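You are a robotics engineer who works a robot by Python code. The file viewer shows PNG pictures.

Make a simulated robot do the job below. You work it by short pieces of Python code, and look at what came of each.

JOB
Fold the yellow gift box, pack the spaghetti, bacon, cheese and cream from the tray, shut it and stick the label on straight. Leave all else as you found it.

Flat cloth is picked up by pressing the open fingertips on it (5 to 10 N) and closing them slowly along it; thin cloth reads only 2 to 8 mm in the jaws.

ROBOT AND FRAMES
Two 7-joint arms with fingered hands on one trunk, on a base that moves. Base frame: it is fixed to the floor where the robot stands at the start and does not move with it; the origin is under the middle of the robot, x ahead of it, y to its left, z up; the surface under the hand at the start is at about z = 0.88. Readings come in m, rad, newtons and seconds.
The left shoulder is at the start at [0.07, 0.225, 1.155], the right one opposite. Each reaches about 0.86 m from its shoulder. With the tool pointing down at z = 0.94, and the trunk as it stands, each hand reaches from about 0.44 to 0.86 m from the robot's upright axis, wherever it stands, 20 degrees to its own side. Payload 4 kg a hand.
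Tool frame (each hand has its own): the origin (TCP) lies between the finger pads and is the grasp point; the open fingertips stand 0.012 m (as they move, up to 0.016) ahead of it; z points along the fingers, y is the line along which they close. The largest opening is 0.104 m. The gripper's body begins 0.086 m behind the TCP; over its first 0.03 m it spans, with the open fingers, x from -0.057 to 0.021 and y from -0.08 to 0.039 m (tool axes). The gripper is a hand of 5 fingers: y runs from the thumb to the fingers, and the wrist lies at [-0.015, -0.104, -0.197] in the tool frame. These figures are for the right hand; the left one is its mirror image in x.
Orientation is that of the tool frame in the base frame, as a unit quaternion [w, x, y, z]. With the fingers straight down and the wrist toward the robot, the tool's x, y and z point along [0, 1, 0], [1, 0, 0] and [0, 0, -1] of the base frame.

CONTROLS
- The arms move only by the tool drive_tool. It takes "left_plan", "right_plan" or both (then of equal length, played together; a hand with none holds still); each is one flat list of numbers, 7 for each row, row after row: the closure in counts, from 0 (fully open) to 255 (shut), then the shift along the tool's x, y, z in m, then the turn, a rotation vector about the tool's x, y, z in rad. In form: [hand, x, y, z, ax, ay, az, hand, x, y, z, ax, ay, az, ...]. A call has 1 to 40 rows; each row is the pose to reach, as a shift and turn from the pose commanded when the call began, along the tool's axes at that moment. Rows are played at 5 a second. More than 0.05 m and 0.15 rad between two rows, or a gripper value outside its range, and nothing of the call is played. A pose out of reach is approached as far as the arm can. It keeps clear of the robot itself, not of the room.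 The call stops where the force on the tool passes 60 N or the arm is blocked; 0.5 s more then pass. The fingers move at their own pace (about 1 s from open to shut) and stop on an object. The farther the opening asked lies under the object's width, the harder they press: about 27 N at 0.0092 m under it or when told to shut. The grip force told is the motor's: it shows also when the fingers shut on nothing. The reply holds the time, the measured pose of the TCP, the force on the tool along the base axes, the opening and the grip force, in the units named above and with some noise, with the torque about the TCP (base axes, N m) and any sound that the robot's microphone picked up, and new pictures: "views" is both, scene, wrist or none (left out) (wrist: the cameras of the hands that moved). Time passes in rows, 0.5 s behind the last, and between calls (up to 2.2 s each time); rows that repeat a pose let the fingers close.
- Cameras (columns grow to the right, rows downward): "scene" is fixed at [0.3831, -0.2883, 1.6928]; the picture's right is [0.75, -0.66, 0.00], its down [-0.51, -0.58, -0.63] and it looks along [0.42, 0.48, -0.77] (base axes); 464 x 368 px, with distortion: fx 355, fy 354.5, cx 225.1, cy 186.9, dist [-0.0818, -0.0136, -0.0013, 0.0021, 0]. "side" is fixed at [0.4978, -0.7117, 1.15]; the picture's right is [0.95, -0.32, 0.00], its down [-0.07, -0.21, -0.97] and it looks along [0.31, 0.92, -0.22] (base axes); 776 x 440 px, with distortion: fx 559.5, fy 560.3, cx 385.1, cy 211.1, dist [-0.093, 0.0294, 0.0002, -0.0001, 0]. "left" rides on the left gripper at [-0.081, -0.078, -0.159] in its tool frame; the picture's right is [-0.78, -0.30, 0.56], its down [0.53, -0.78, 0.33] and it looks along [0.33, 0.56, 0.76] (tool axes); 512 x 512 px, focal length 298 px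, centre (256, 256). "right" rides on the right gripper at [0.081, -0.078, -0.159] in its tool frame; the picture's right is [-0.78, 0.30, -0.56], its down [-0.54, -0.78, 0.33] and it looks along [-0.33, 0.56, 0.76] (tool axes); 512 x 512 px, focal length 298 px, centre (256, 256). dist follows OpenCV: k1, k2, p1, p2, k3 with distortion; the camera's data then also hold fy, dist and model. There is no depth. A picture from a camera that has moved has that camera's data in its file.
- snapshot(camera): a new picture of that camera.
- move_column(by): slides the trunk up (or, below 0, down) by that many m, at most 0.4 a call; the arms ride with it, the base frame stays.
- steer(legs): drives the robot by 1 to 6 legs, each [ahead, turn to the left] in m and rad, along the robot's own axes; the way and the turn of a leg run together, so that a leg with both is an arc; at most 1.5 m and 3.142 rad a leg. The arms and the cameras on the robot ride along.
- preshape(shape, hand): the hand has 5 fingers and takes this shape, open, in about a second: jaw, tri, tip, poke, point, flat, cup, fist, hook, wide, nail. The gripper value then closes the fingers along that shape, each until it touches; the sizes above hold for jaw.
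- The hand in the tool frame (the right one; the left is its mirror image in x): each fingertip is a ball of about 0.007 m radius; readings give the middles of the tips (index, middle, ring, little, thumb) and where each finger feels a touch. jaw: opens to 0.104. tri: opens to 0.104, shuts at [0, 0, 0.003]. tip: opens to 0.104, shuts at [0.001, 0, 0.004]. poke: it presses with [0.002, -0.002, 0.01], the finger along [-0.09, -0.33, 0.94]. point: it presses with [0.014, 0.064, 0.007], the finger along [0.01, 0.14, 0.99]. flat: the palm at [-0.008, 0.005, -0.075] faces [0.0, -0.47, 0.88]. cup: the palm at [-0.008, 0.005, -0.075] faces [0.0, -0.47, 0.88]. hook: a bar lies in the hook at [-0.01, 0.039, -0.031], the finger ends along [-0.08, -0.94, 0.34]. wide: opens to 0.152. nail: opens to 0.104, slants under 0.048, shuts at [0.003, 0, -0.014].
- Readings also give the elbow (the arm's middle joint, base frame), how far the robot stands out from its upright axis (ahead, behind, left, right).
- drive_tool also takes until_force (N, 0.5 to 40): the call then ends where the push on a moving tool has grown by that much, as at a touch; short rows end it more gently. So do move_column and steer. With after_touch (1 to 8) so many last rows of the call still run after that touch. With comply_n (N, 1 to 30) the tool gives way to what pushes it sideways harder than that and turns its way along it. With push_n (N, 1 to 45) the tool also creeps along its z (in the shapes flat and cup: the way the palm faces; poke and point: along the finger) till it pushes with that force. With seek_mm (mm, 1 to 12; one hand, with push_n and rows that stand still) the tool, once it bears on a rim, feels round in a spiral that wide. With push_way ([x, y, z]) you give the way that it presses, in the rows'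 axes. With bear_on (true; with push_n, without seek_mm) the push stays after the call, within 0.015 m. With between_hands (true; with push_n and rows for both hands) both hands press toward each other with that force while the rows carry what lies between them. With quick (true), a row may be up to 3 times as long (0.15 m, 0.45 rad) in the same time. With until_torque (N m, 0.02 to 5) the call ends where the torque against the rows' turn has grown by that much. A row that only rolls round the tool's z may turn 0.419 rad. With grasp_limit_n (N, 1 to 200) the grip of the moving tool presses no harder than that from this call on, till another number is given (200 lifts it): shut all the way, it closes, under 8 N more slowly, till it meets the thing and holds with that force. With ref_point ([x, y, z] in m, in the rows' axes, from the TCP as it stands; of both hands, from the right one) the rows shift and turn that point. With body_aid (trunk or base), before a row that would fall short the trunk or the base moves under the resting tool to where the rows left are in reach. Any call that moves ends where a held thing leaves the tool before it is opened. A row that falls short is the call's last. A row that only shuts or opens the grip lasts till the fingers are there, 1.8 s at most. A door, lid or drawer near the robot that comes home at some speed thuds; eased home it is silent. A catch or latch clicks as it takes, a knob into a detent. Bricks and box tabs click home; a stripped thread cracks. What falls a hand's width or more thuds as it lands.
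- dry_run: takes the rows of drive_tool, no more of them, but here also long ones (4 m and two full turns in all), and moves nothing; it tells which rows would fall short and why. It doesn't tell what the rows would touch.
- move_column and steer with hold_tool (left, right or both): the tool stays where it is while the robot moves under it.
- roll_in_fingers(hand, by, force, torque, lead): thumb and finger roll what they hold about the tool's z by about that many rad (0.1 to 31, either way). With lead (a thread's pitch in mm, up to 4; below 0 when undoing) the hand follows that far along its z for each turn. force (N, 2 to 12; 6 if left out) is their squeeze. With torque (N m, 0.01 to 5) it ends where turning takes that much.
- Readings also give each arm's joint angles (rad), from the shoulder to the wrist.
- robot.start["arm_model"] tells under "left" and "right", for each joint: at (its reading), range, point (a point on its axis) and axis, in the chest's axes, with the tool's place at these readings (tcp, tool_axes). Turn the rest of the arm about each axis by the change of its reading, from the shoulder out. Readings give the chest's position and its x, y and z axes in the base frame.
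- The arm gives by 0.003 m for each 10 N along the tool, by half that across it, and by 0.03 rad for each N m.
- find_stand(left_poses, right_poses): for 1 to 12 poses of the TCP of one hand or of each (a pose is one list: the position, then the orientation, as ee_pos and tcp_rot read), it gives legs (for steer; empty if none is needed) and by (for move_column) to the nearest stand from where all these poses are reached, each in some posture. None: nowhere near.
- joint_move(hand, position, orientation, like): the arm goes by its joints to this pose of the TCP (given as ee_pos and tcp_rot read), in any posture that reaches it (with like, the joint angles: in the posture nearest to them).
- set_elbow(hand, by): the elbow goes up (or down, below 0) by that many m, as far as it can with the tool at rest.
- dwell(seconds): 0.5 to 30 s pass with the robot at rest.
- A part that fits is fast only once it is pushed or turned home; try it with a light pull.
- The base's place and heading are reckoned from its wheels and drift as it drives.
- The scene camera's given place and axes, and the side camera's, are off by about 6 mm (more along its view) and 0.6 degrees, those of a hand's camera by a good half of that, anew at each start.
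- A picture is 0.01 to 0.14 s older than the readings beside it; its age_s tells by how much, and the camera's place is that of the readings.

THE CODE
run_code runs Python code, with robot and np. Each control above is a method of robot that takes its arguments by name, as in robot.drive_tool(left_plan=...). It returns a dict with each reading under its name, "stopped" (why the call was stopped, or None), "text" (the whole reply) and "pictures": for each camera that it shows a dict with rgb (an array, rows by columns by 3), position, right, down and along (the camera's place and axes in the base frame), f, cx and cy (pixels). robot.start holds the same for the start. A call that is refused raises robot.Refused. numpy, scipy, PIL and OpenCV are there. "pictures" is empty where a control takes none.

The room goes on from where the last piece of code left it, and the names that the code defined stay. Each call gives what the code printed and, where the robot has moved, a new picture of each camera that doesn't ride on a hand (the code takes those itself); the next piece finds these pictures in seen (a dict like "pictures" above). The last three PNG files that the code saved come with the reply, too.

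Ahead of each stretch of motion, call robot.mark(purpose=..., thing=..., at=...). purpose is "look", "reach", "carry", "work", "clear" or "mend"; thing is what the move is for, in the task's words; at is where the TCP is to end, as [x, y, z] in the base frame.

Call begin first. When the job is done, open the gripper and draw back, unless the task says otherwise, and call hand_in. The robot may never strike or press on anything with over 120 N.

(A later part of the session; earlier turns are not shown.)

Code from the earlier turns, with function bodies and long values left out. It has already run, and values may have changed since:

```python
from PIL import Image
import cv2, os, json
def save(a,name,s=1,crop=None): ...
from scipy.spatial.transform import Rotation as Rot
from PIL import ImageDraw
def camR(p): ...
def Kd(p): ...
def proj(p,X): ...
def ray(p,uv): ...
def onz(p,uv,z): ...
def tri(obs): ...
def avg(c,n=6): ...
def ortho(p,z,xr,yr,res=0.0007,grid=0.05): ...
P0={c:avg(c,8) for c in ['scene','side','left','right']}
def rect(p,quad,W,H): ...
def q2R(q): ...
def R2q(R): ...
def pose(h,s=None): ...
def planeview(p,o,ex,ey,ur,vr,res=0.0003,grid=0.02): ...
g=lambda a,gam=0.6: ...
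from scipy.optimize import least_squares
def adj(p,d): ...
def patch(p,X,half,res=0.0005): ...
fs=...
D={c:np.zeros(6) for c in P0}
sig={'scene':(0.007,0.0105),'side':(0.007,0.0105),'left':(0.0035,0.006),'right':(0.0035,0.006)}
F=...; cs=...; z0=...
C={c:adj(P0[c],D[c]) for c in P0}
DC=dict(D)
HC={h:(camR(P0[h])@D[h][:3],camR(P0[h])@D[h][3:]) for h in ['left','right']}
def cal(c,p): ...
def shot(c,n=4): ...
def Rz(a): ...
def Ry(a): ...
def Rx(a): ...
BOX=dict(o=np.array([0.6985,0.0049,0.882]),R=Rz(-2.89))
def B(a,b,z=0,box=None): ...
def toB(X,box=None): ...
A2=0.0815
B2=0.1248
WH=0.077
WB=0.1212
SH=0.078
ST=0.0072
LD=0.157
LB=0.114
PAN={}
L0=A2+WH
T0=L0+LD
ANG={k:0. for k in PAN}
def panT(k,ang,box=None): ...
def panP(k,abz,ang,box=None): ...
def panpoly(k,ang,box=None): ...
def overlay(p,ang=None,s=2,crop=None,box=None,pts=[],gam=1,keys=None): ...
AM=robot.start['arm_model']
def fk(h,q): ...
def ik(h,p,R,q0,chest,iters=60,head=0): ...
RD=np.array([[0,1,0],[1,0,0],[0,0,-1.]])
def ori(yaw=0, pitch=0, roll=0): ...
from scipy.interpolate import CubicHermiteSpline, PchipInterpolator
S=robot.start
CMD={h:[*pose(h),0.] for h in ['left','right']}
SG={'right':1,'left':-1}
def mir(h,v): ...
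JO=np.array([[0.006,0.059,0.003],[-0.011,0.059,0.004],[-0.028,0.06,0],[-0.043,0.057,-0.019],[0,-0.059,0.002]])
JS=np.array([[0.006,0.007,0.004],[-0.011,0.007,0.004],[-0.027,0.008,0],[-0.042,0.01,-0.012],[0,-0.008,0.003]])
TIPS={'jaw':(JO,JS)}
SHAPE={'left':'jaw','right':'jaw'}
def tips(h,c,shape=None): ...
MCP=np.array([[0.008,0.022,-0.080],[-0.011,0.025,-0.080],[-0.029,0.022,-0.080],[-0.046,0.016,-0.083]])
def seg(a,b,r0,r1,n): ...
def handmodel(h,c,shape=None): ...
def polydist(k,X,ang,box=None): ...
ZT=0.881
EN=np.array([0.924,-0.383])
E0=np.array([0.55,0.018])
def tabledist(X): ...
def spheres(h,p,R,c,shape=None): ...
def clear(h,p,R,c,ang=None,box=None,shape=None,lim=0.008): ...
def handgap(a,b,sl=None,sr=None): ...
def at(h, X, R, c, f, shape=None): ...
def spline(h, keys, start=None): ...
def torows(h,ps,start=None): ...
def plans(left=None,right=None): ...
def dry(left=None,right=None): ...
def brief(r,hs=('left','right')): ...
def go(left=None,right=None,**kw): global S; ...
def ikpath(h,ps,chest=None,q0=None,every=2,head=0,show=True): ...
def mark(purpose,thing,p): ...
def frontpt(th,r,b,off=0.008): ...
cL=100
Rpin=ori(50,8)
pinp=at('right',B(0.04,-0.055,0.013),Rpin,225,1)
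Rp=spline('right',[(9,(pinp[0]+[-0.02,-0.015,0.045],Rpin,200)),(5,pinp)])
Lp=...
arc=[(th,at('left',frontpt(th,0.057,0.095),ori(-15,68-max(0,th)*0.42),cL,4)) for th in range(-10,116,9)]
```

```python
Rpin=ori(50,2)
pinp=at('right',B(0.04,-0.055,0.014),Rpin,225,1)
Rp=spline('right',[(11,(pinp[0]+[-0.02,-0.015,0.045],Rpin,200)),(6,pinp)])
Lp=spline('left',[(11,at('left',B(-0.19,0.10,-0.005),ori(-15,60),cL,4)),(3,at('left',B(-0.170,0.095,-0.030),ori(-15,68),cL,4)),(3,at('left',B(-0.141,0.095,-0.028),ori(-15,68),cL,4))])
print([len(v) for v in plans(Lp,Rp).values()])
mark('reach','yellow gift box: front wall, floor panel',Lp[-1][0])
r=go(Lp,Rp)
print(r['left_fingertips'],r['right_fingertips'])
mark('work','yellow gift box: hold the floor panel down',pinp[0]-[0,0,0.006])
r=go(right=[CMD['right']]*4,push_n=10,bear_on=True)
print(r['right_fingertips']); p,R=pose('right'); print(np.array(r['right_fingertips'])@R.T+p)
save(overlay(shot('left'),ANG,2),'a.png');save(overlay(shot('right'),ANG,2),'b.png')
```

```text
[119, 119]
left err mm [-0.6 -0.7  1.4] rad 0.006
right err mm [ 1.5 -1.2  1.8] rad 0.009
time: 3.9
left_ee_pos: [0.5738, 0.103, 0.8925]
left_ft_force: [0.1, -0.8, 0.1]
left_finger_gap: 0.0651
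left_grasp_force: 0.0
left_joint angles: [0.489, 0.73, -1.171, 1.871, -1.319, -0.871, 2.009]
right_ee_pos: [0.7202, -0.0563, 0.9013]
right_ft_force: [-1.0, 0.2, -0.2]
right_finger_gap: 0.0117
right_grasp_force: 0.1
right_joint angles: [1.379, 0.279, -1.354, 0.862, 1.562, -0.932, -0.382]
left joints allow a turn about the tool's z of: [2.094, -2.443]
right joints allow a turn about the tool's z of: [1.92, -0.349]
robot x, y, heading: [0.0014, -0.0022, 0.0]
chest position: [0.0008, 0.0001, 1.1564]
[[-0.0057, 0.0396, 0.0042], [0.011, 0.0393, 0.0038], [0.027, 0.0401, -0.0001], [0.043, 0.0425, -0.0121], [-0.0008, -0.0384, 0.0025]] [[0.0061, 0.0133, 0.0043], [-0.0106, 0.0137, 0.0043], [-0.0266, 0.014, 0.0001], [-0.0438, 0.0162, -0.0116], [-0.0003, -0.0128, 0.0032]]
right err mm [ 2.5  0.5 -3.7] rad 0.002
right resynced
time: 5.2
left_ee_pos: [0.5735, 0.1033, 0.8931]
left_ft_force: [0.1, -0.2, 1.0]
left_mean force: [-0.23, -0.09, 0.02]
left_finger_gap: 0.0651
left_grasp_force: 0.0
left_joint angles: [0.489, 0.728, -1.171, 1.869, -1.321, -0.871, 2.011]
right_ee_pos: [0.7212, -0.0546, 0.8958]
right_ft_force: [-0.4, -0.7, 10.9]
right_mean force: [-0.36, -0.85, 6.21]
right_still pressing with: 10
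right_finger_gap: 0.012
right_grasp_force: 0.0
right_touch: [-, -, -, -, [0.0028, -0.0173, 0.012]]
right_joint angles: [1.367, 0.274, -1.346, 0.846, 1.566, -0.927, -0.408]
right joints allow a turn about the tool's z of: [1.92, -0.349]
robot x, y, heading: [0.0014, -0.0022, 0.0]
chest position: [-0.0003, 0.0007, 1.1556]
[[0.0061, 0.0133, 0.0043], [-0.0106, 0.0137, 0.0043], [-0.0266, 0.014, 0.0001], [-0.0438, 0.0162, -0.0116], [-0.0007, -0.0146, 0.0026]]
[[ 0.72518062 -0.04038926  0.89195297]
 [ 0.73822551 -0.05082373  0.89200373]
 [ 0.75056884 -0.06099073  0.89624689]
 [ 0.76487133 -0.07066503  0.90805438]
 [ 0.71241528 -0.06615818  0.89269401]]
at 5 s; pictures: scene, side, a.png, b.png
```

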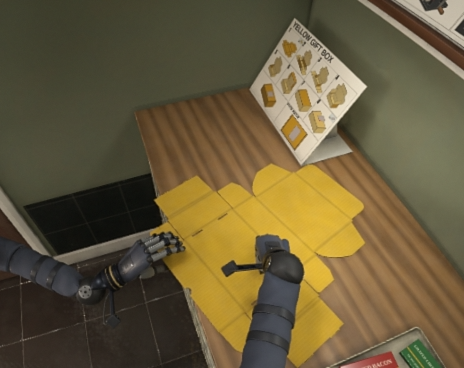

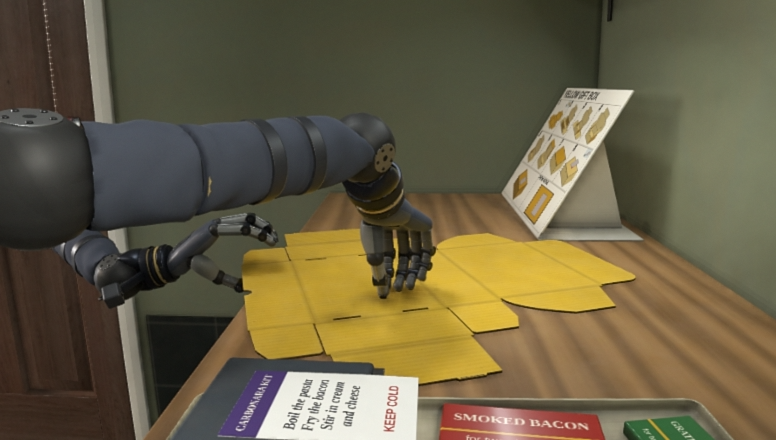

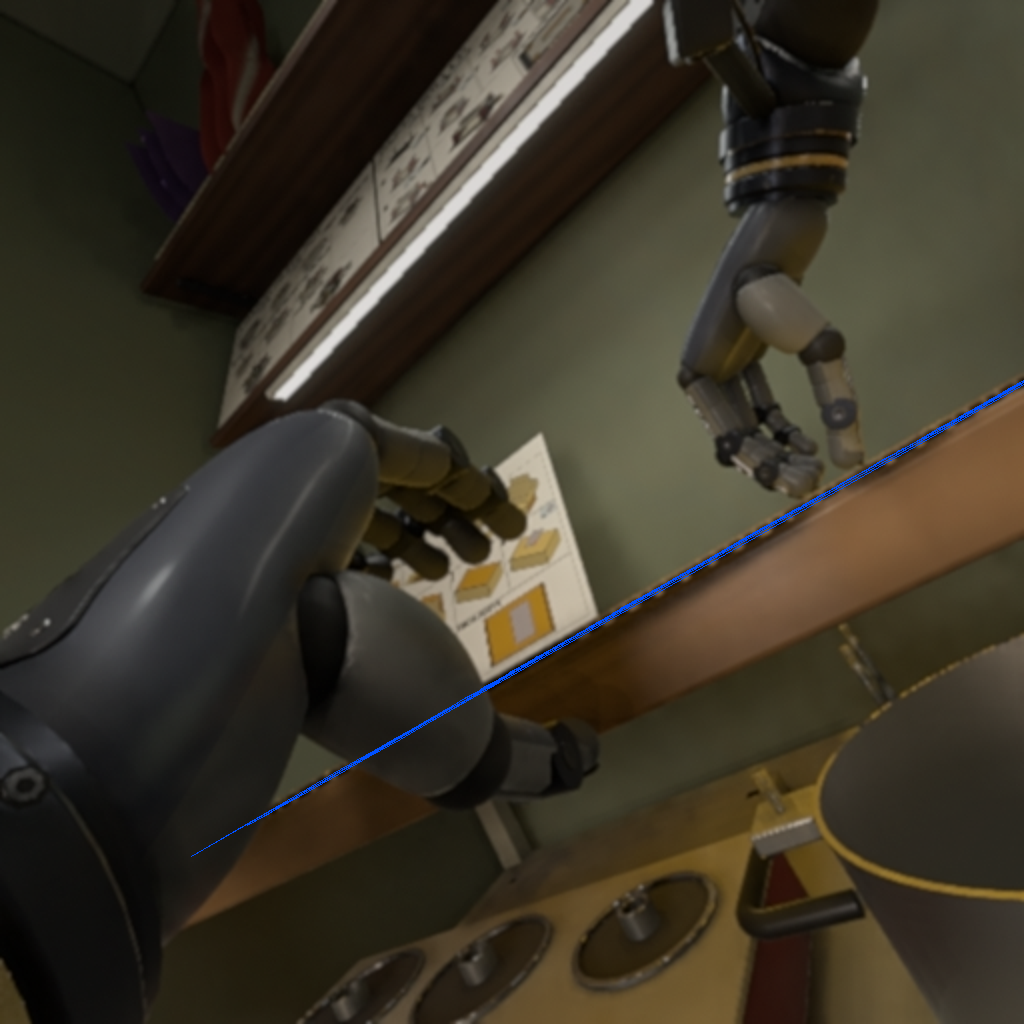

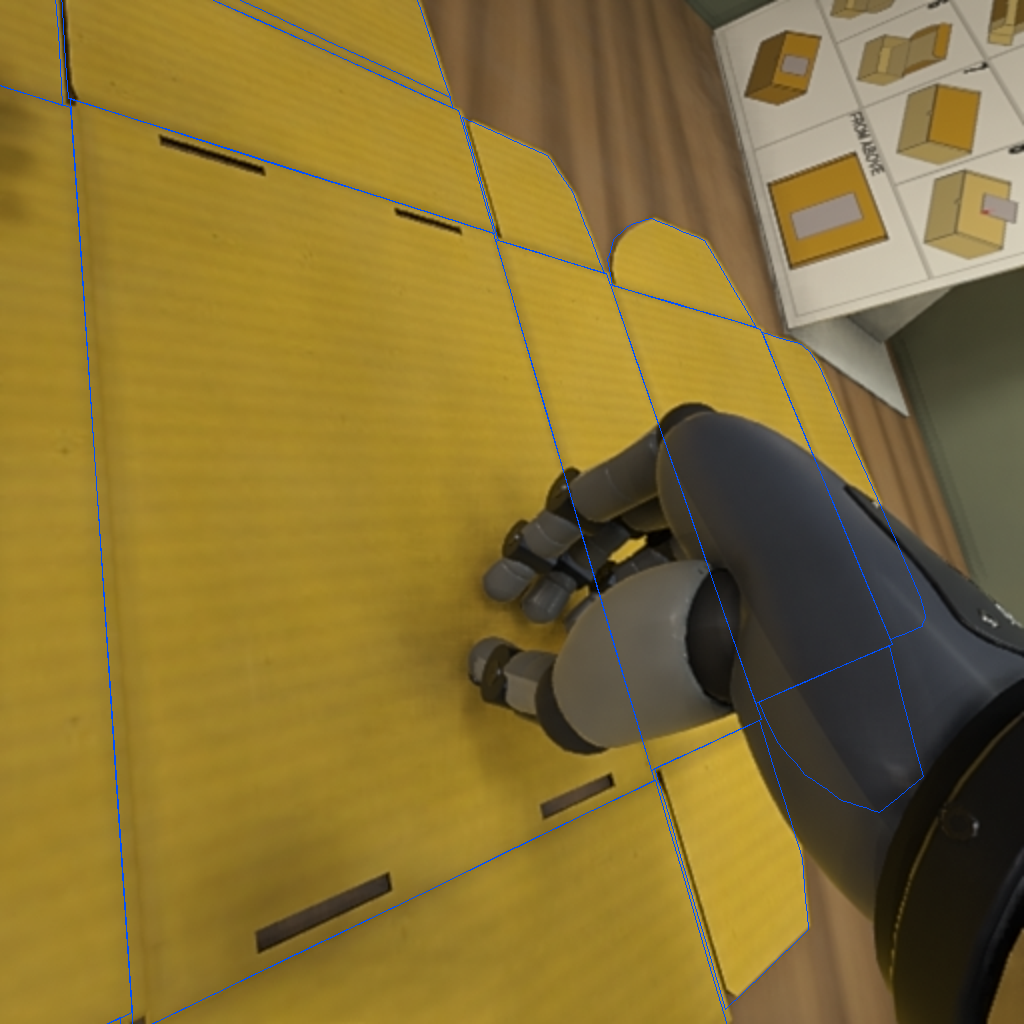

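```python
CARDPIC=shot('right',12); CARDPIC2=shot('left',12)
def fp(th,r=0.057,b=0.095): return at('left',frontpt(th,r,b,0.0085),ori(-15,68-max(0,th)*0.42),cL,4)
Lp=spline('left',[(3,fp(-6)),(2,fp(12))]+[(2,fp(th)) for th in (32,52,72,92,108)]+[(3,fp(118))])
mark('work','yellow gift box: fold the front wall up',Lp[-1][0])
r=go(Lp+[Lp[-1]]*2)
print(r.get('left_touch'))
A=dict(ANG,front=118)
p1=shot('side');p2=shot('left')
save(overlay(p1,A,3,(150,150,560,400)),'a.png');save(overlay(p2,A,2),'b.png')
```

```text
left err mm [-1.7  1.5  0.9] rad 0.003
time: 9.7
left_ee_pos: [0.6744, 0.095, 0.9518]
left_ft_force: [-0.9, 2.3, -3.1]
left_mean force: [-1.72, 2.49, -2.64]
left_finger_gap: 0.0664
left_grasp_force: 0.0
left_touch: [-, -, -, -, [-0.0016, -0.0353, -0.0036]]
left_joint angles: [1.25, 0.611, -1.278, 1.66, 0.606, -1.002, 0.904]
right_ee_pos: [0.7211, -0.0557, 0.8968]
right_ft_force: [1.1, -2.5, 10.0]
right_mean force: [1.24, -1.71, 8.55]
right_still pressing with: 10
right_finger_gap: 0.0123
right_grasp_force: 0.1
right_touch: [-, -, -, -, [0.0044, -0.0196, 0.0119]]
right_joint angles: [1.37, 0.276, -1.342, 0.85, 1.562, -0.932, -0.405]
left joints allow a turn about the tool's z of: [2.269, -2.618]
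robot x, y, heading: [0.0014, -0.0022, 0.0]
chest position: [0.0002, 0.0006, 1.1541]
[None, None, None, None, [-0.0016, -0.0353, -0.0036]]
at 10 s; pictures: scene, side, a.png, b.png
```

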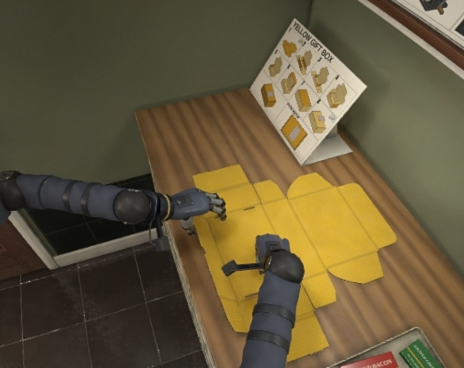

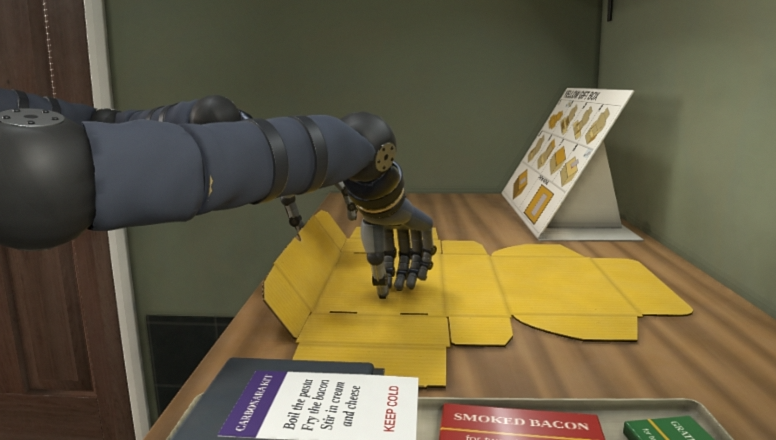

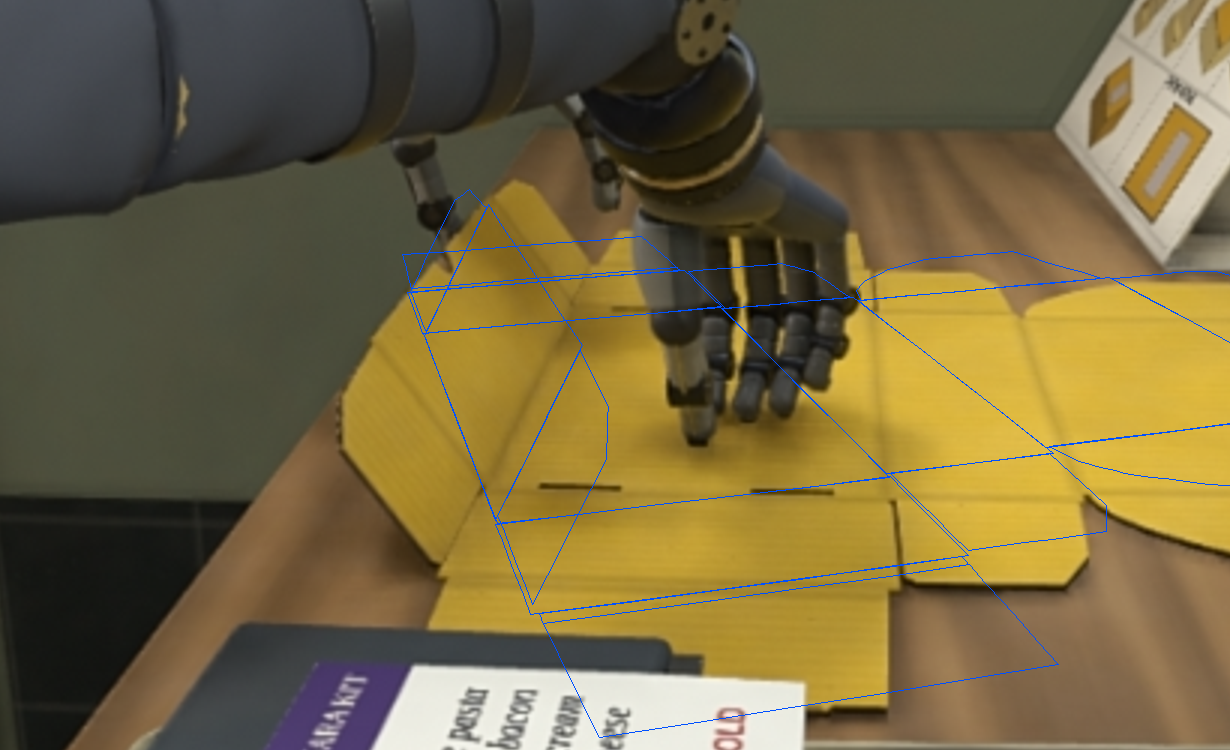

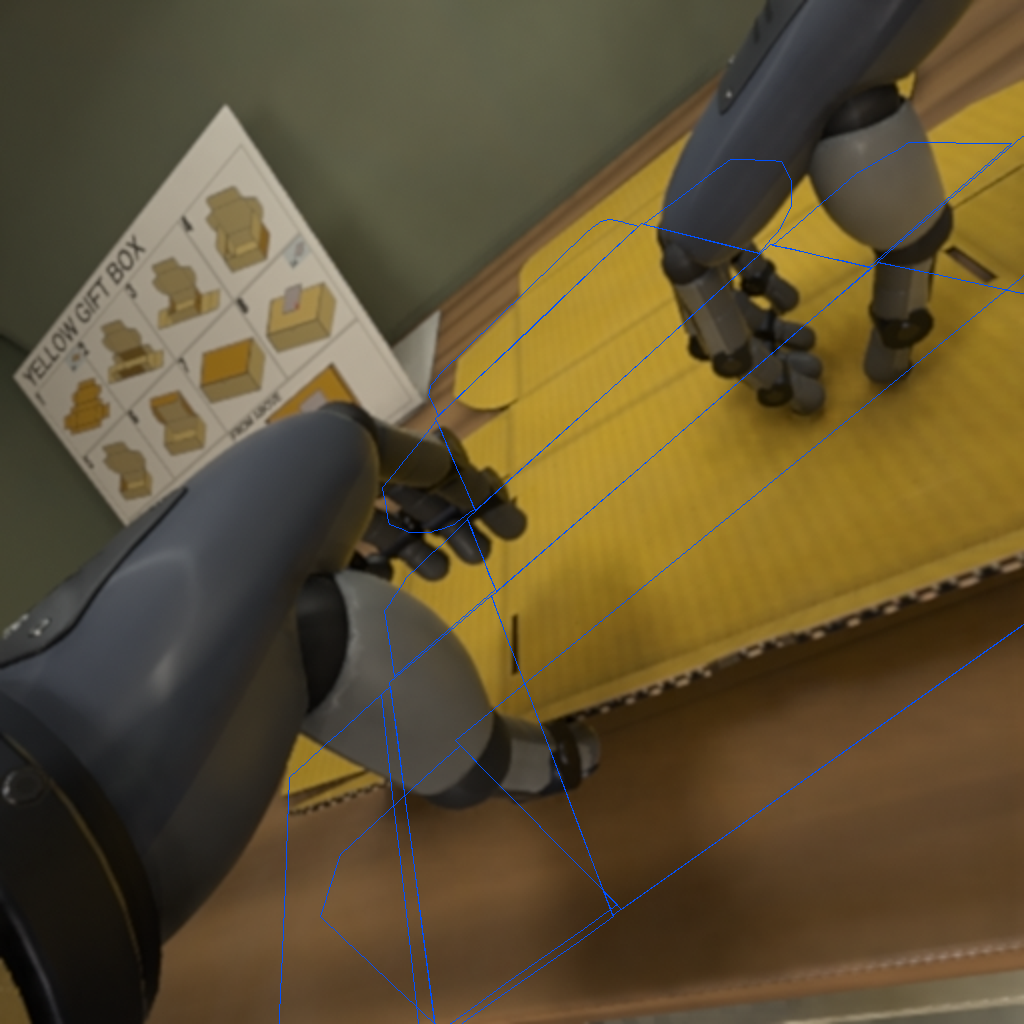

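```python
def fitbox(obs,ang,free,box=None,tilt=False,fixbox=False):
    box=box or BOX
    def mk(v):
        b=dict(o=box['o']+[v[0],v[1],v[3] if tilt else 0],R=Rz(v[2])@box['R']@(Rx(v[4])@Ry(v[5]) if tilt else np.eye(3)))
        if fixbox: b=box
        a=dict(ang); a.update({k:v[6+i] for i,k in enumerate(free)}); return b,a
    def res(v):
        b,a=mk(v); return np.concatenate([proj(p,panP(k,[pt[0],pt[1],pt[2] if len(pt)>2 else 0.001],a,b))-np.array(uv) for p,k,pt,uv in obs]+[v[:6]*1e-3])
    so=least_squares(res,np.r_[np.zeros(6),[ang[k] for k in free]],x_scale=[.001,.001,1,.001,1,1]+[1]*len(free))
    b,a=mk(so.x); print('o',np.round(b['o'],4),'zyx',np.round(Rot.from_matrix(b['R']).as_euler('ZYX',degrees=True),2),{k:round(float(a[k]),1) for k in free},'res',np.round(so.fun[:-6],1).tolist())
    return b,a
def px(u,v,s,c=(0,0)): return (u/s+c[0]-0.5,v/s+c[1]-0.5)
SA,SB=0.043,0.1187
c0=(150,150)
obs=[(p1,'base',(-SA,-SB),px(580,487,3,c0)),(p1,'base',(SA,-SB),px(792,492,3,c0)),(p1,'inR',(0.076,-0.286),px(887,708,3,c0)),
(p1,'feR',(-A2-0.002,-0.199),px(440,563,3,c0)),(p1,'feR',(-A2-0.06,-0.199),px(344,450,3,c0)),(p1,'front',(-A2-WH,-WB),px(372,343,3,c0)),
(p2,'base',(SA,SB),px(515,645,2)),(p2,'base',(-SA,-SB),px(972,264,2)),(p2,'lid',(L0,LB),px(516,401,2))]
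BOX,ANG=fitbox(obs[:7]+obs[8:],dict(ANG,front=55),['front'])
save(overlay(p1,ANG,2.5,(220,190,720,400)),'a.png');save(overlay(p2,ANG,2),'b.png');save(overlay(shot('right'),ANG,2),'c.png')
for h in ['left','right']:
    p,R=pose(h); print(h,np.round(toB(np.array(S[h+'_fingertips'])@R.T+p),4).tolist())
```

```text
o [0.7109 0.008  0.882 ] zyx [-16.06   0.     0.  ] {'front': 63.7} res [-10.3, 1.6, -10.2, -1.6, 7.1, -3.7, -2.9, 5.8, 2.2, -1.5, -3.7, -2.6, -2.0, -33.7, -7.4, 24.9]
left [[-0.0201, 0.0684, 0.0784], [-0.0208, 0.0851, 0.0787], [-0.0216, 0.1011, 0.0827], [-0.0234, 0.1171, 0.0948], [-0.0943, 0.0726, 0.0538]]
right [[0.0274, -0.0436, 0.011], [0.0428, -0.0501, 0.011], [0.0575, -0.0564, 0.0152], [0.0739, -0.0617, 0.0271], [0.0207, -0.0716, 0.0119]]
at 10 s; pictures: a.png, b.png, c.png
```

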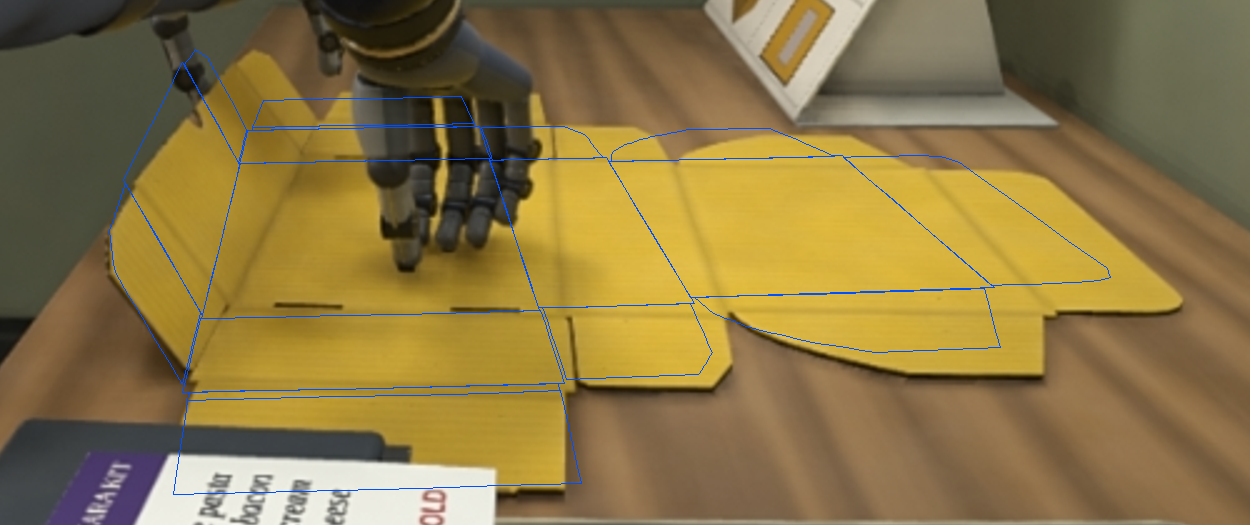

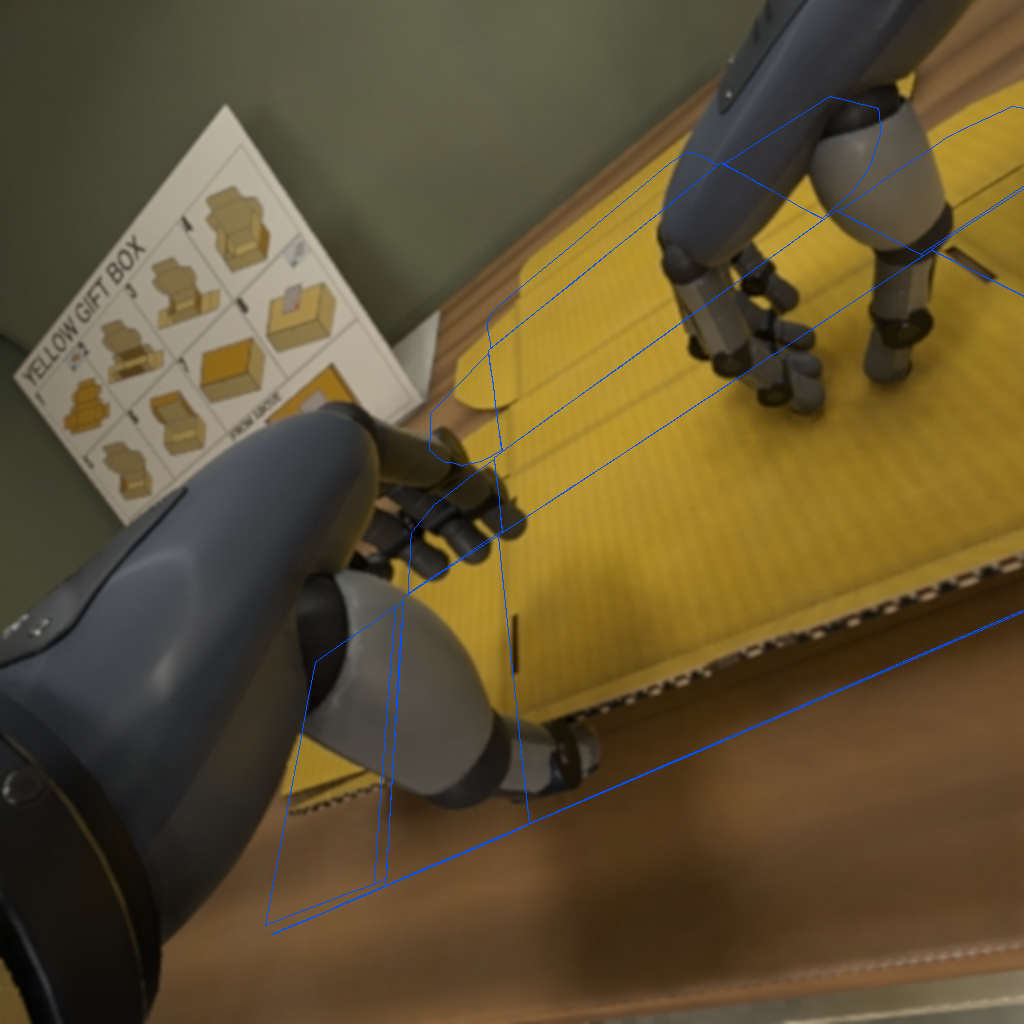

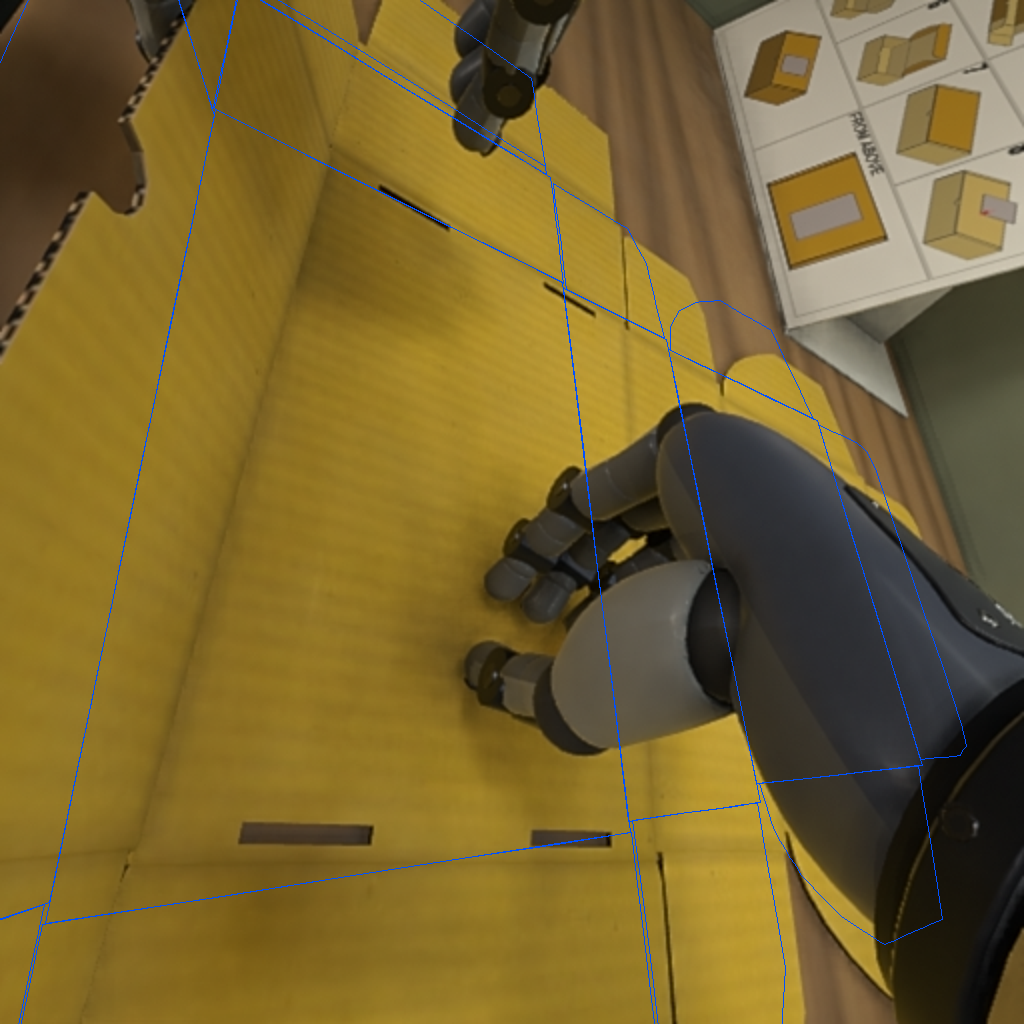

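```python
p3=shot('right')
obs=obs[:6]+[(p3,'base',(-SA,-SB),px(306,833,2)),(p3,'base',(SA,-SB),px(571,838,2)),(p3,'base',(-SA,SB),px(413,206,2)),(p3,'base',(SA,SB),px(569,299,2))]
BOX,ANG=fitbox(obs,dict(ANG,front=55),['front'])
save(overlay(p1,ANG,2.5,(220,190,720,400)),'a.png');save(overlay(p3,ANG,1.5),'c.png')
for h in ['left','right']:
    p,R=pose(h); print(h,np.round(toB(np.array(S[h+'_fingertips'])@R.T+p),4).tolist())
```

```text
o [7.351e-01 5.000e-04 8.820e-01] zyx [-22.62   0.     0.  ] {'front': 53.6} res [-0.2, -0.3, -0.4, -0.3, -0.1, 0.7, 0.6, 1.6, -0.8, -1.7, -1.0, -0.9, 0.6, -0.5, 0.5, -0.5, -0.6, 1.6, -1.1, 0.7]
left [[-0.0531, 0.0633, 0.0784], [-0.0557, 0.0798, 0.0787], [-0.0582, 0.0956, 0.0827], [-0.0618, 0.1113, 0.0948], [-0.1273, 0.059, 0.0538]]
right [[0.0069, -0.0426, 0.011], [0.023, -0.0472, 0.011], [0.0383, -0.0518, 0.0152], [0.0552, -0.0553, 0.0271], [0.0035, -0.0711, 0.0119]]
at 10 s; pictures: a.png, c.png
```

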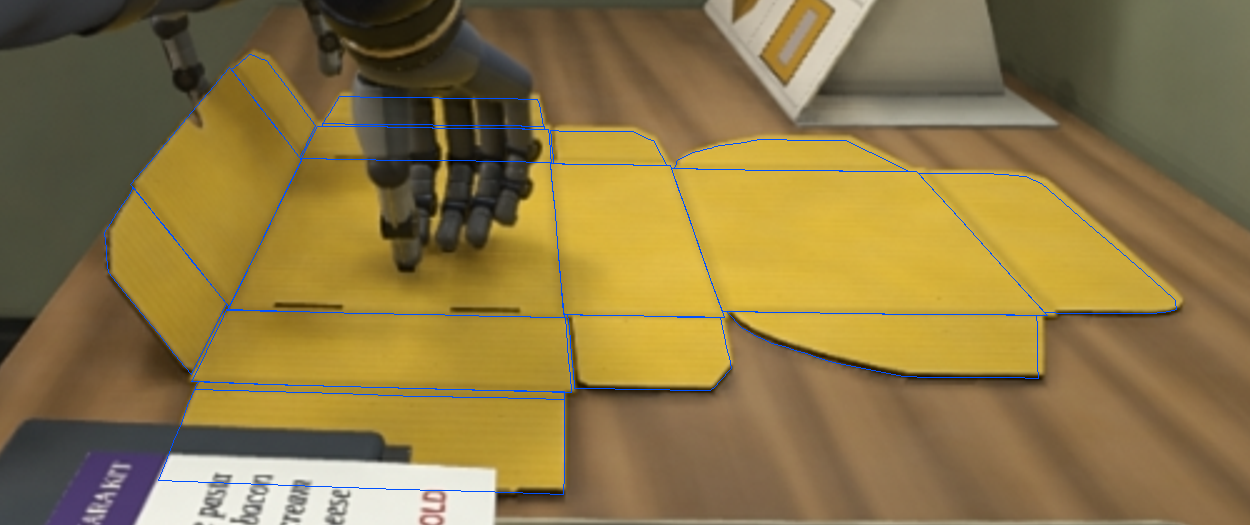

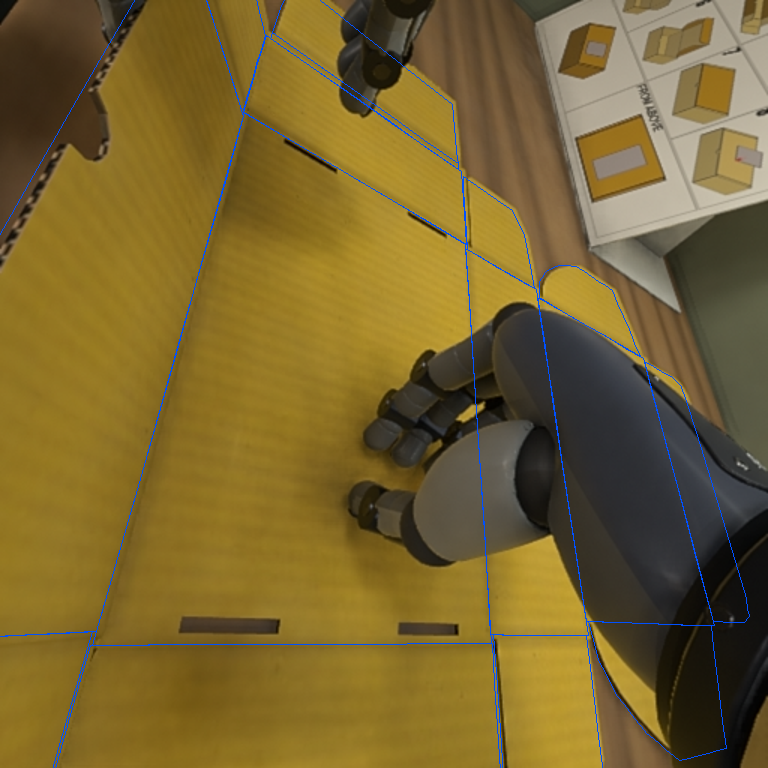

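```python
YB=-22.62
mark('work','yellow gift box: hold the floor panel down',CMD['right'][0])
r=go(right=[CMD['right']]*4,push_n=28,bear_on=True)
def fp(th,r,b=0.059,pit=18): return at('left',frontpt(th,r,b,0.008),ori(-15,pit),cL,4)
print(np.round(toB(CMD['left'][0]+CMD['left'][1]@tips('left',cL)[4]),4), np.round(toB(frontpt(56,0.0705,0.059)),4))
Lp=spline('left',[(3,fp(70,0.069)),(2,fp(84,0.067)),(2,fp(98,0.065)),(2,fp(110,0.064)),(3,fp(121,0.064))])
print(handgap(Lp[-1],CMD['right']),clear('right',*CMD['right'],ang=dict(ANG,front=121)))
mark('work','yellow gift box: fold the front wall up',Lp[-1][0])
r=go(Lp+[Lp[-1]]*2)
A=dict(ANG,front=121)
p1=shot('side');p3=shot('right')
save(overlay(p1,A,2.5,(220,190,720,400)),'a.png');save(overlay(p3,A,1.5),'c.png')
```

```text
right err mm [-1.6 -0.9  0.6] rad 0.004
right resynced
time: 10.9
left_ee_pos: [0.6716, 0.0941, 0.9528]
left_ft_force: [-0.5, 1.7, -2.3]
left_mean force: [-1.11, 1.5, -2.93]
left_finger_gap: 0.0638
left_grasp_force: 0.1
left_touch: [-, -, -, -, [0.0, -0.0337, -0.0001]]
left_joint angles: [1.246, 0.611, -1.276, 1.66, 0.6, -1.002, 0.909]
right_ee_pos: [0.7196, -0.0555, 0.8964]
right_ft_force: [-1.7, -5.0, 26.4]
right_mean force: [-0.82, -4.11, 21.22]
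right_still pressing with: 28
right_finger_gap: 0.0123
right_grasp_force: 0.0
right_touch: [-, -, -, -, [0.0034, -0.0176, 0.0118]]
right_joint angles: [1.365, 0.265, -1.337, 0.833, 1.559, -0.93, -0.415]
right joints allow a turn about the tool's z of: [1.92, -0.349]
robot x, y, heading: [0.0014, -0.0022, 0.0]
chest position: [-0.004, 0.0009, 1.1563]
[-0.1261  0.0584  0.0543] [-0.1276  0.059   0.054 ]
(np.float64(0.043), 'cam', 'cam') ['base-f1 3', 'table-f1 5']
left err mm [-4.3 -0.1  7.7] rad 0.007
left resynced
time: 13.8
left_ee_pos: [0.7375, 0.0668, 0.963]
left_ft_force: [-2.3, 1.2, 1.8]
left_mean force: [-2.36, 1.31, 1.89]
left_finger_gap: 0.0628
left_grasp_force: 0.1
left_touch: [-, -, -, -, [-0.0015, -0.0346, 0.0079]]
left_joint angles: [1.311, 0.415, -1.265, 1.312, 0.686, -0.915, 0.759]
right_ee_pos: [0.72, -0.0551, 0.8964]
right_ft_force: [-0.4, -5.1, 29.2]
right_mean force: [-0.38, -5.28, 29.14]
right_still pressing with: 28
right_finger_gap: 0.0117
right_grasp_force: 0.0
right_touch: [-, -, -, -, [0.0031, -0.0167, 0.0116]]
right_joint angles: [1.363, 0.262, -1.335, 0.827, 1.557, -0.929, -0.419]
left joints allow a turn about the tool's z of: [1.396, -1.745]
robot x, y, heading: [0.0014, -0.0022, 0.0]
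chest position: [-0.0037, -0.0004, 1.1549]
at 14 s; pictures: scene, side, a.png, c.png
```

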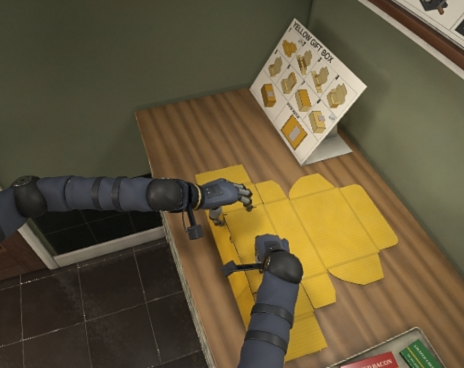

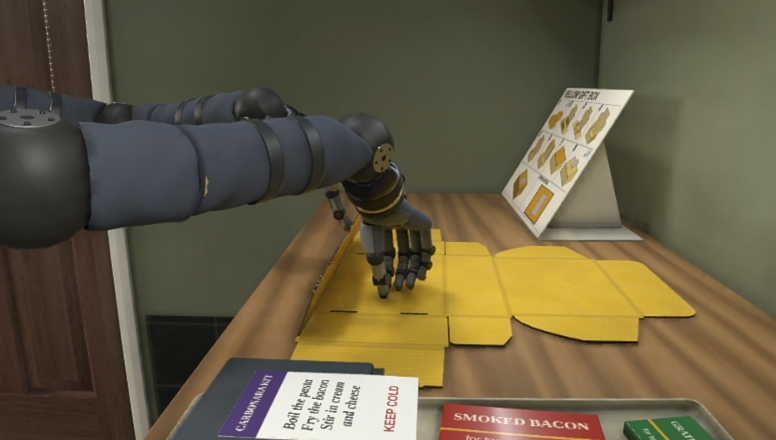

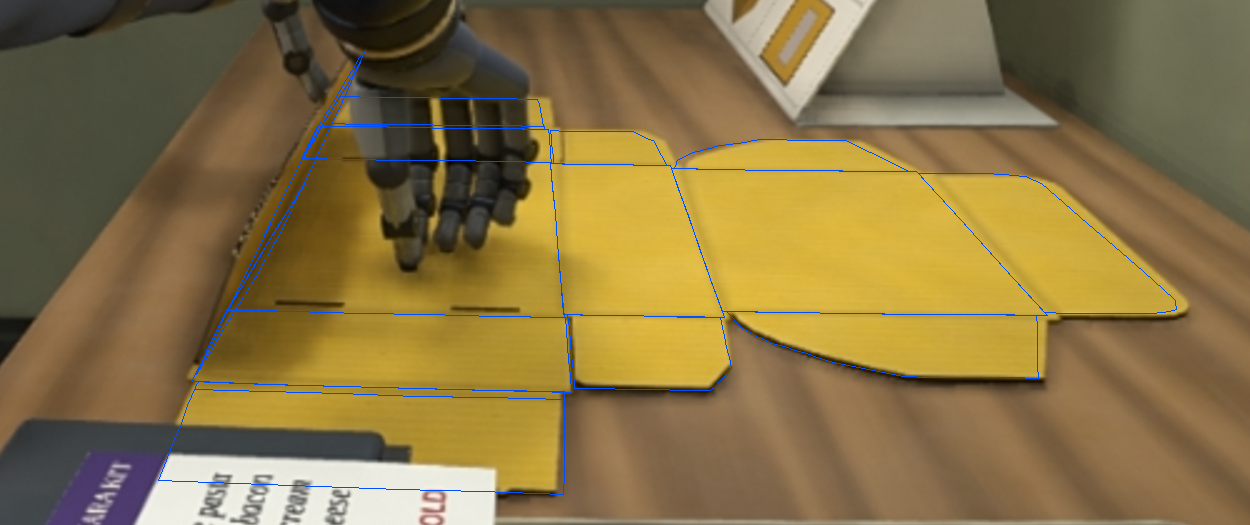

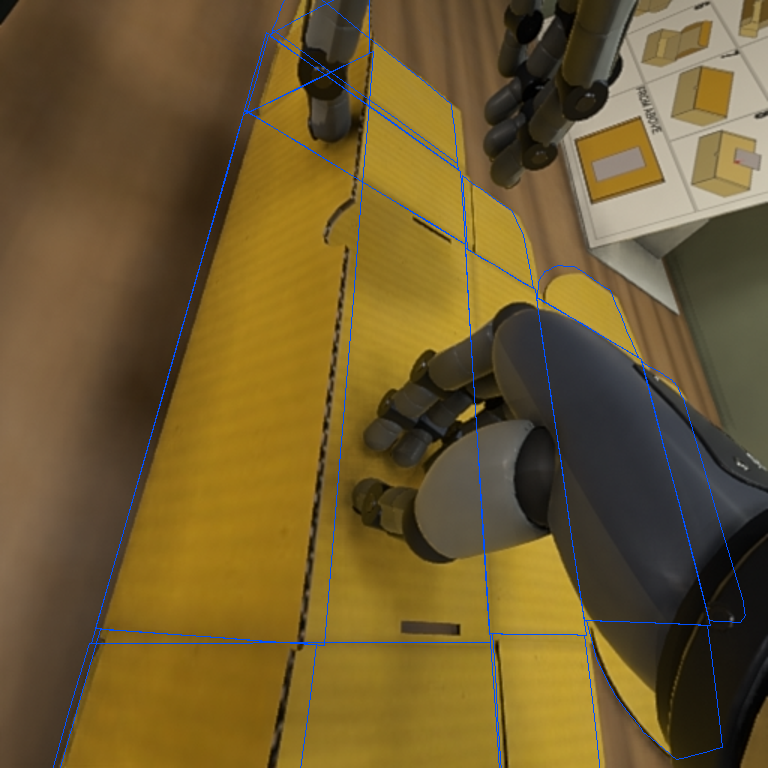

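```python
obs=[(p3,'base',(SA,-SB),px(430,628,1.5)),(p3,'base',(SA,SB),px(432,229,1.5)),(p3,'front',(-A2-WH,-WB,0),px(301,647,1.5)),(p3,'front',(-A2-WH,0.0105,0),px(354,200,1.5)),(p3,'front',(-A2-WH,-0.0105,0),px(347,248,1.5)),
(p1,'base',(-SA,-SB),px(310,303,2.5,(220,190))),(p1,'base',(SA,-SB),px(485,309,2.5,(220,190))),(p1,'dfR',(L0+0.128,-0.183),px(1045,377,2.5,(220,190)))]
BOX,ANG=fitbox(obs,dict(ANG,front=115),['front'])
Lp=spline('left',[(3,fp(98,0.066,0.063)),(3,fp(76,0.064,0.085)),(3,fp(62,0.062,0.105))])
mark('reach','yellow gift box: left front ear',Lp[-1][0])
r=go(Lp)
A=dict(ANG,front=90)
p1=shot('side');p3=shot('right')
save(overlay(p1,A,2.5,(220,190,720,400)),'a.png');save(overlay(p3,A,1.5),'c.png')
```

```text
o [ 0.7384 -0.0012  0.882 ] zyx [-23.44   0.     0.  ] {'front': 112.4} res [1.1, 0.6, -0.8, 0.2, -0.2, -1.4, -1.6, 1.8, -0.5, 0.2, 0.7, 0.8, 1.2, 0.4, -0.3, 1.4]
left err mm [ 3.8  1.6 -5.4] rad 0.005
time: 16.9
left_ee_pos: [0.7111, 0.1341, 0.9419]
left_ft_force: [0.0, 0.6, -0.2]
left_finger_gap: 0.0641
left_grasp_force: 0.0
left_touch: [-, -, -, -, [-0.002, -0.0371, -0.0209]]
left_joint angles: [1.248, 0.616, -1.264, 1.478, 0.712, -0.874, 0.744]
right_ee_pos: [0.7207, -0.0542, 0.8959]
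right_ft_force: [0.8, -4.3, 27.2]
right_still pressing with: 28
right_finger_gap: 0.0135
right_grasp_force: 0.1
right_touch: [-, -, -, -, [0.0039, -0.0177, 0.012]]
right_joint angles: [1.361, 0.262, -1.335, 0.824, 1.559, -0.927, -0.422]
left joints allow a turn about the tool's z of: [1.571, -2.269]
robot x, y, heading: [0.0014, -0.0022, 0.0]
chest position: [-0.0038, -0.0007, 1.1556]
at 17 s; pictures: scene, side, a.png, c.png
```

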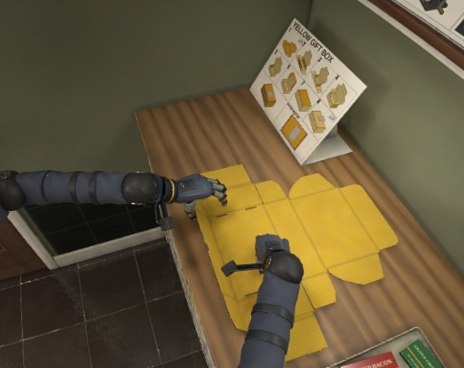

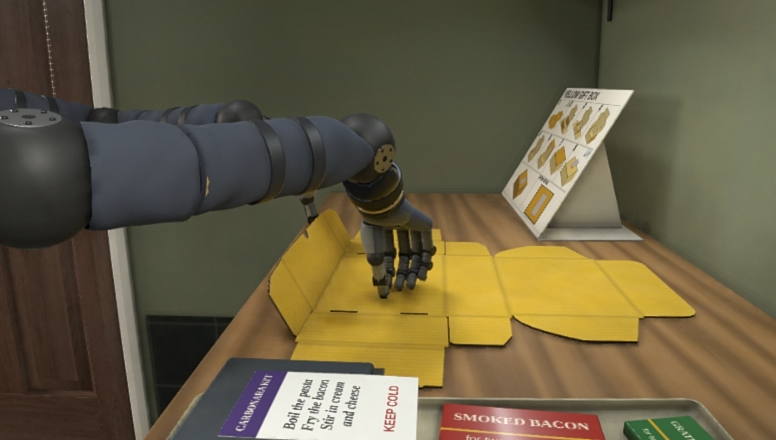

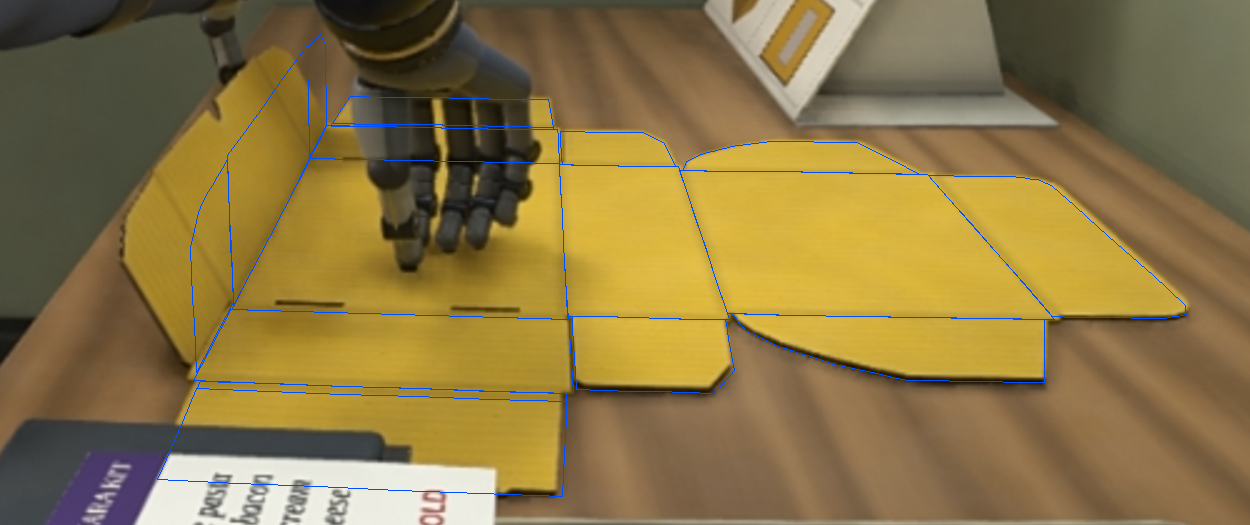

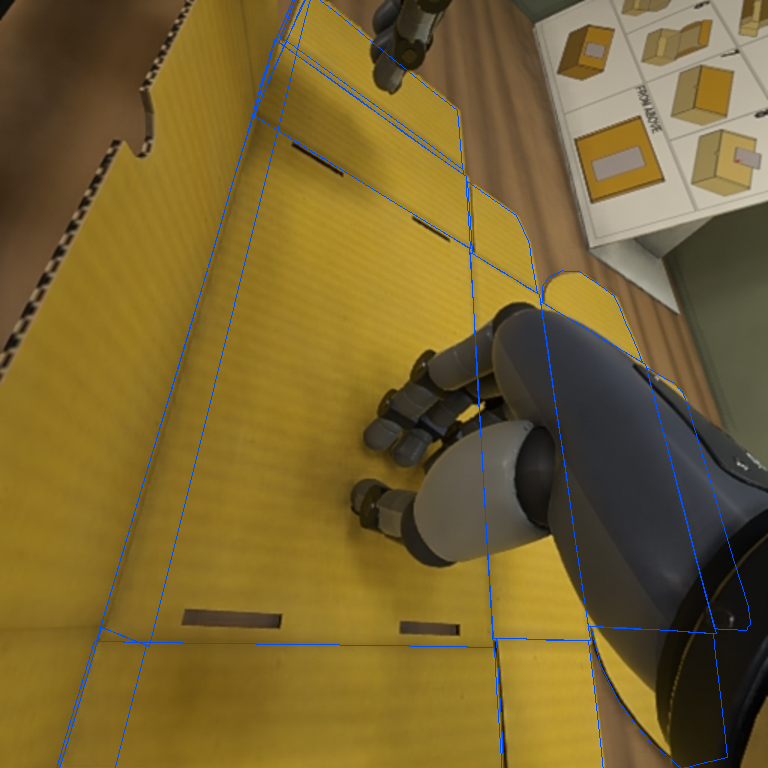

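```python
def meas(h,n=6):
    rs=[robot.snapshot(camera='scene') for i in range(n)]
    if h+'_ee_pos' not in rs[0]: return None
    return np.mean([r[h+'_ee_pos'] for r in rs],0),Rot.from_matrix([q2R(r[h+'_tcp_rot']) for r in rs]).mean().as_matrix()
print(meas('left'),pose('left'),CMD['left'])
obs=[(p3,'base',(SA,-SB),px(430,628,1.5)),(p3,'base',(SA,SB),px(431,228,1.5)),(p3,'base',(-SA,-SB),px(232,619,1.5)),(p3,'base',(-SA,SB),px(317,159,1.5)),(p3,'front',(-A2-WH,0.0105,0),px(143,89,1.5)),(p3,'front',(-A2-WH,-0.0105,0),px(117,140,1.5)),
(p1,'base',(-SA,-SB),px(310,303,2.5,(220,190))),(p1,'base',(SA,-SB),px(485,309,2.5,(220,190))),(p1,'feR',(-A2-0.06,-0.199,0),px(122,258,2.5,(220,190)))]
BOX,ANG=fitbox(obs,dict(ANG,front=60),['front'])
YB=Rot.from_matrix(BOX['R']).as_euler('ZYX',degrees=True)[0]
for th in (130,140,146,150,155): print(th,clear('right',*CMD['right'],ang=dict(ANG,front=th),lim=0.012))
for yaw in (-20,-35,-50):
  for b in (0.05,0.07,0.09):
    print(yaw,b,[(handgap(at('left',frontpt(th,0.064,b),ori(YB+yaw,25),cL,4),CMD['right'])) for th in (110,147)])
```

```text
None (array([0.7111, 0.1341, 0.9419]), array([[ 2.59612816e-01,  9.19821084e-01,  2.94160430e-01],
       [ 9.65712496e-01, -2.47511697e-01, -7.83411383e-02],
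       [ 7.48316538e-04,  3.04412767e-01, -9.52539924e-01]])) [array([0.7072721 , 0.13254378, 0.94731372]), array([[ 2.58819045e-01,  9.18650051e-01,  2.98487496e-01],
       [ 9.65925826e-01, -2.46151539e-01, -7.99794834e-02],
       [ 2.32695615e-17,  3.09016994e-01, -9.51056516e-01]]), 100.0]
o [ 7.385e-01 -7.000e-04  8.820e-01] zyx [-23.73   0.     0.  ] {'front': 62.3} res [0.2, 0.8, -0.3, 0.8, 0.2, 0.7, -0.2, 0.3, -0.4, 0.1, 0.4, -2.3, 0.3, 0.6, 0.6, 0.3, 1.6, 0.8]
130 ['base-f1 3', 'table-f1 5']
140 ['base-f1 3', 'front-thumb 5', 'table-f1 5']
146 ['base-f1 3', 'front-thumb 3', 'table-f1 5']
150 ['base-f1 3', 'front-thumb 1', 'table-f1 5']
155 ['base-f1 3', 'front-thumb -0', 'table-f1 5']
-20 0.05 [(np.float64(0.037), 'f0', 'palm'), (np.float64(0.033), 'f0', 'f1')]
-20 0.07 [(np.float64(0.057), 'f0', 'palm'), (np.float64(0.052), 'f0', 'f1')]
-20 0.09 [(np.float64(0.077), 'f0', 'f0'), (np.float64(0.071), 'f0', 'f1')]
-35 0.05 [(np.float64(0.024), 'f0', 'palm'), (np.float64(0.018), 'f0', 'f1')]
-35 0.07 [(np.float64(0.043), 'f0', 'palm'), (np.float64(0.037), 'f0', 'f1')]
-35 0.09 [(np.float64(0.063), 'f0', 'palm'), (np.float64(0.056), 'f0', 'f1')]
-50 0.05 [(np.float64(0.02), 'f0', 'palm'), (np.float64(0.005), 'f0', 'f0')]
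-50 0.07 [(np.float64(0.036), 'f0', 'palm'), (np.float64(0.024), 'f0', 'f0')]
-50 0.09 [(np.float64(0.054), 'f0', 'palm'), (np.float64(0.044), 'f0', 'f0')]
at 17 s; pictures: none, as the robot has not moved
```

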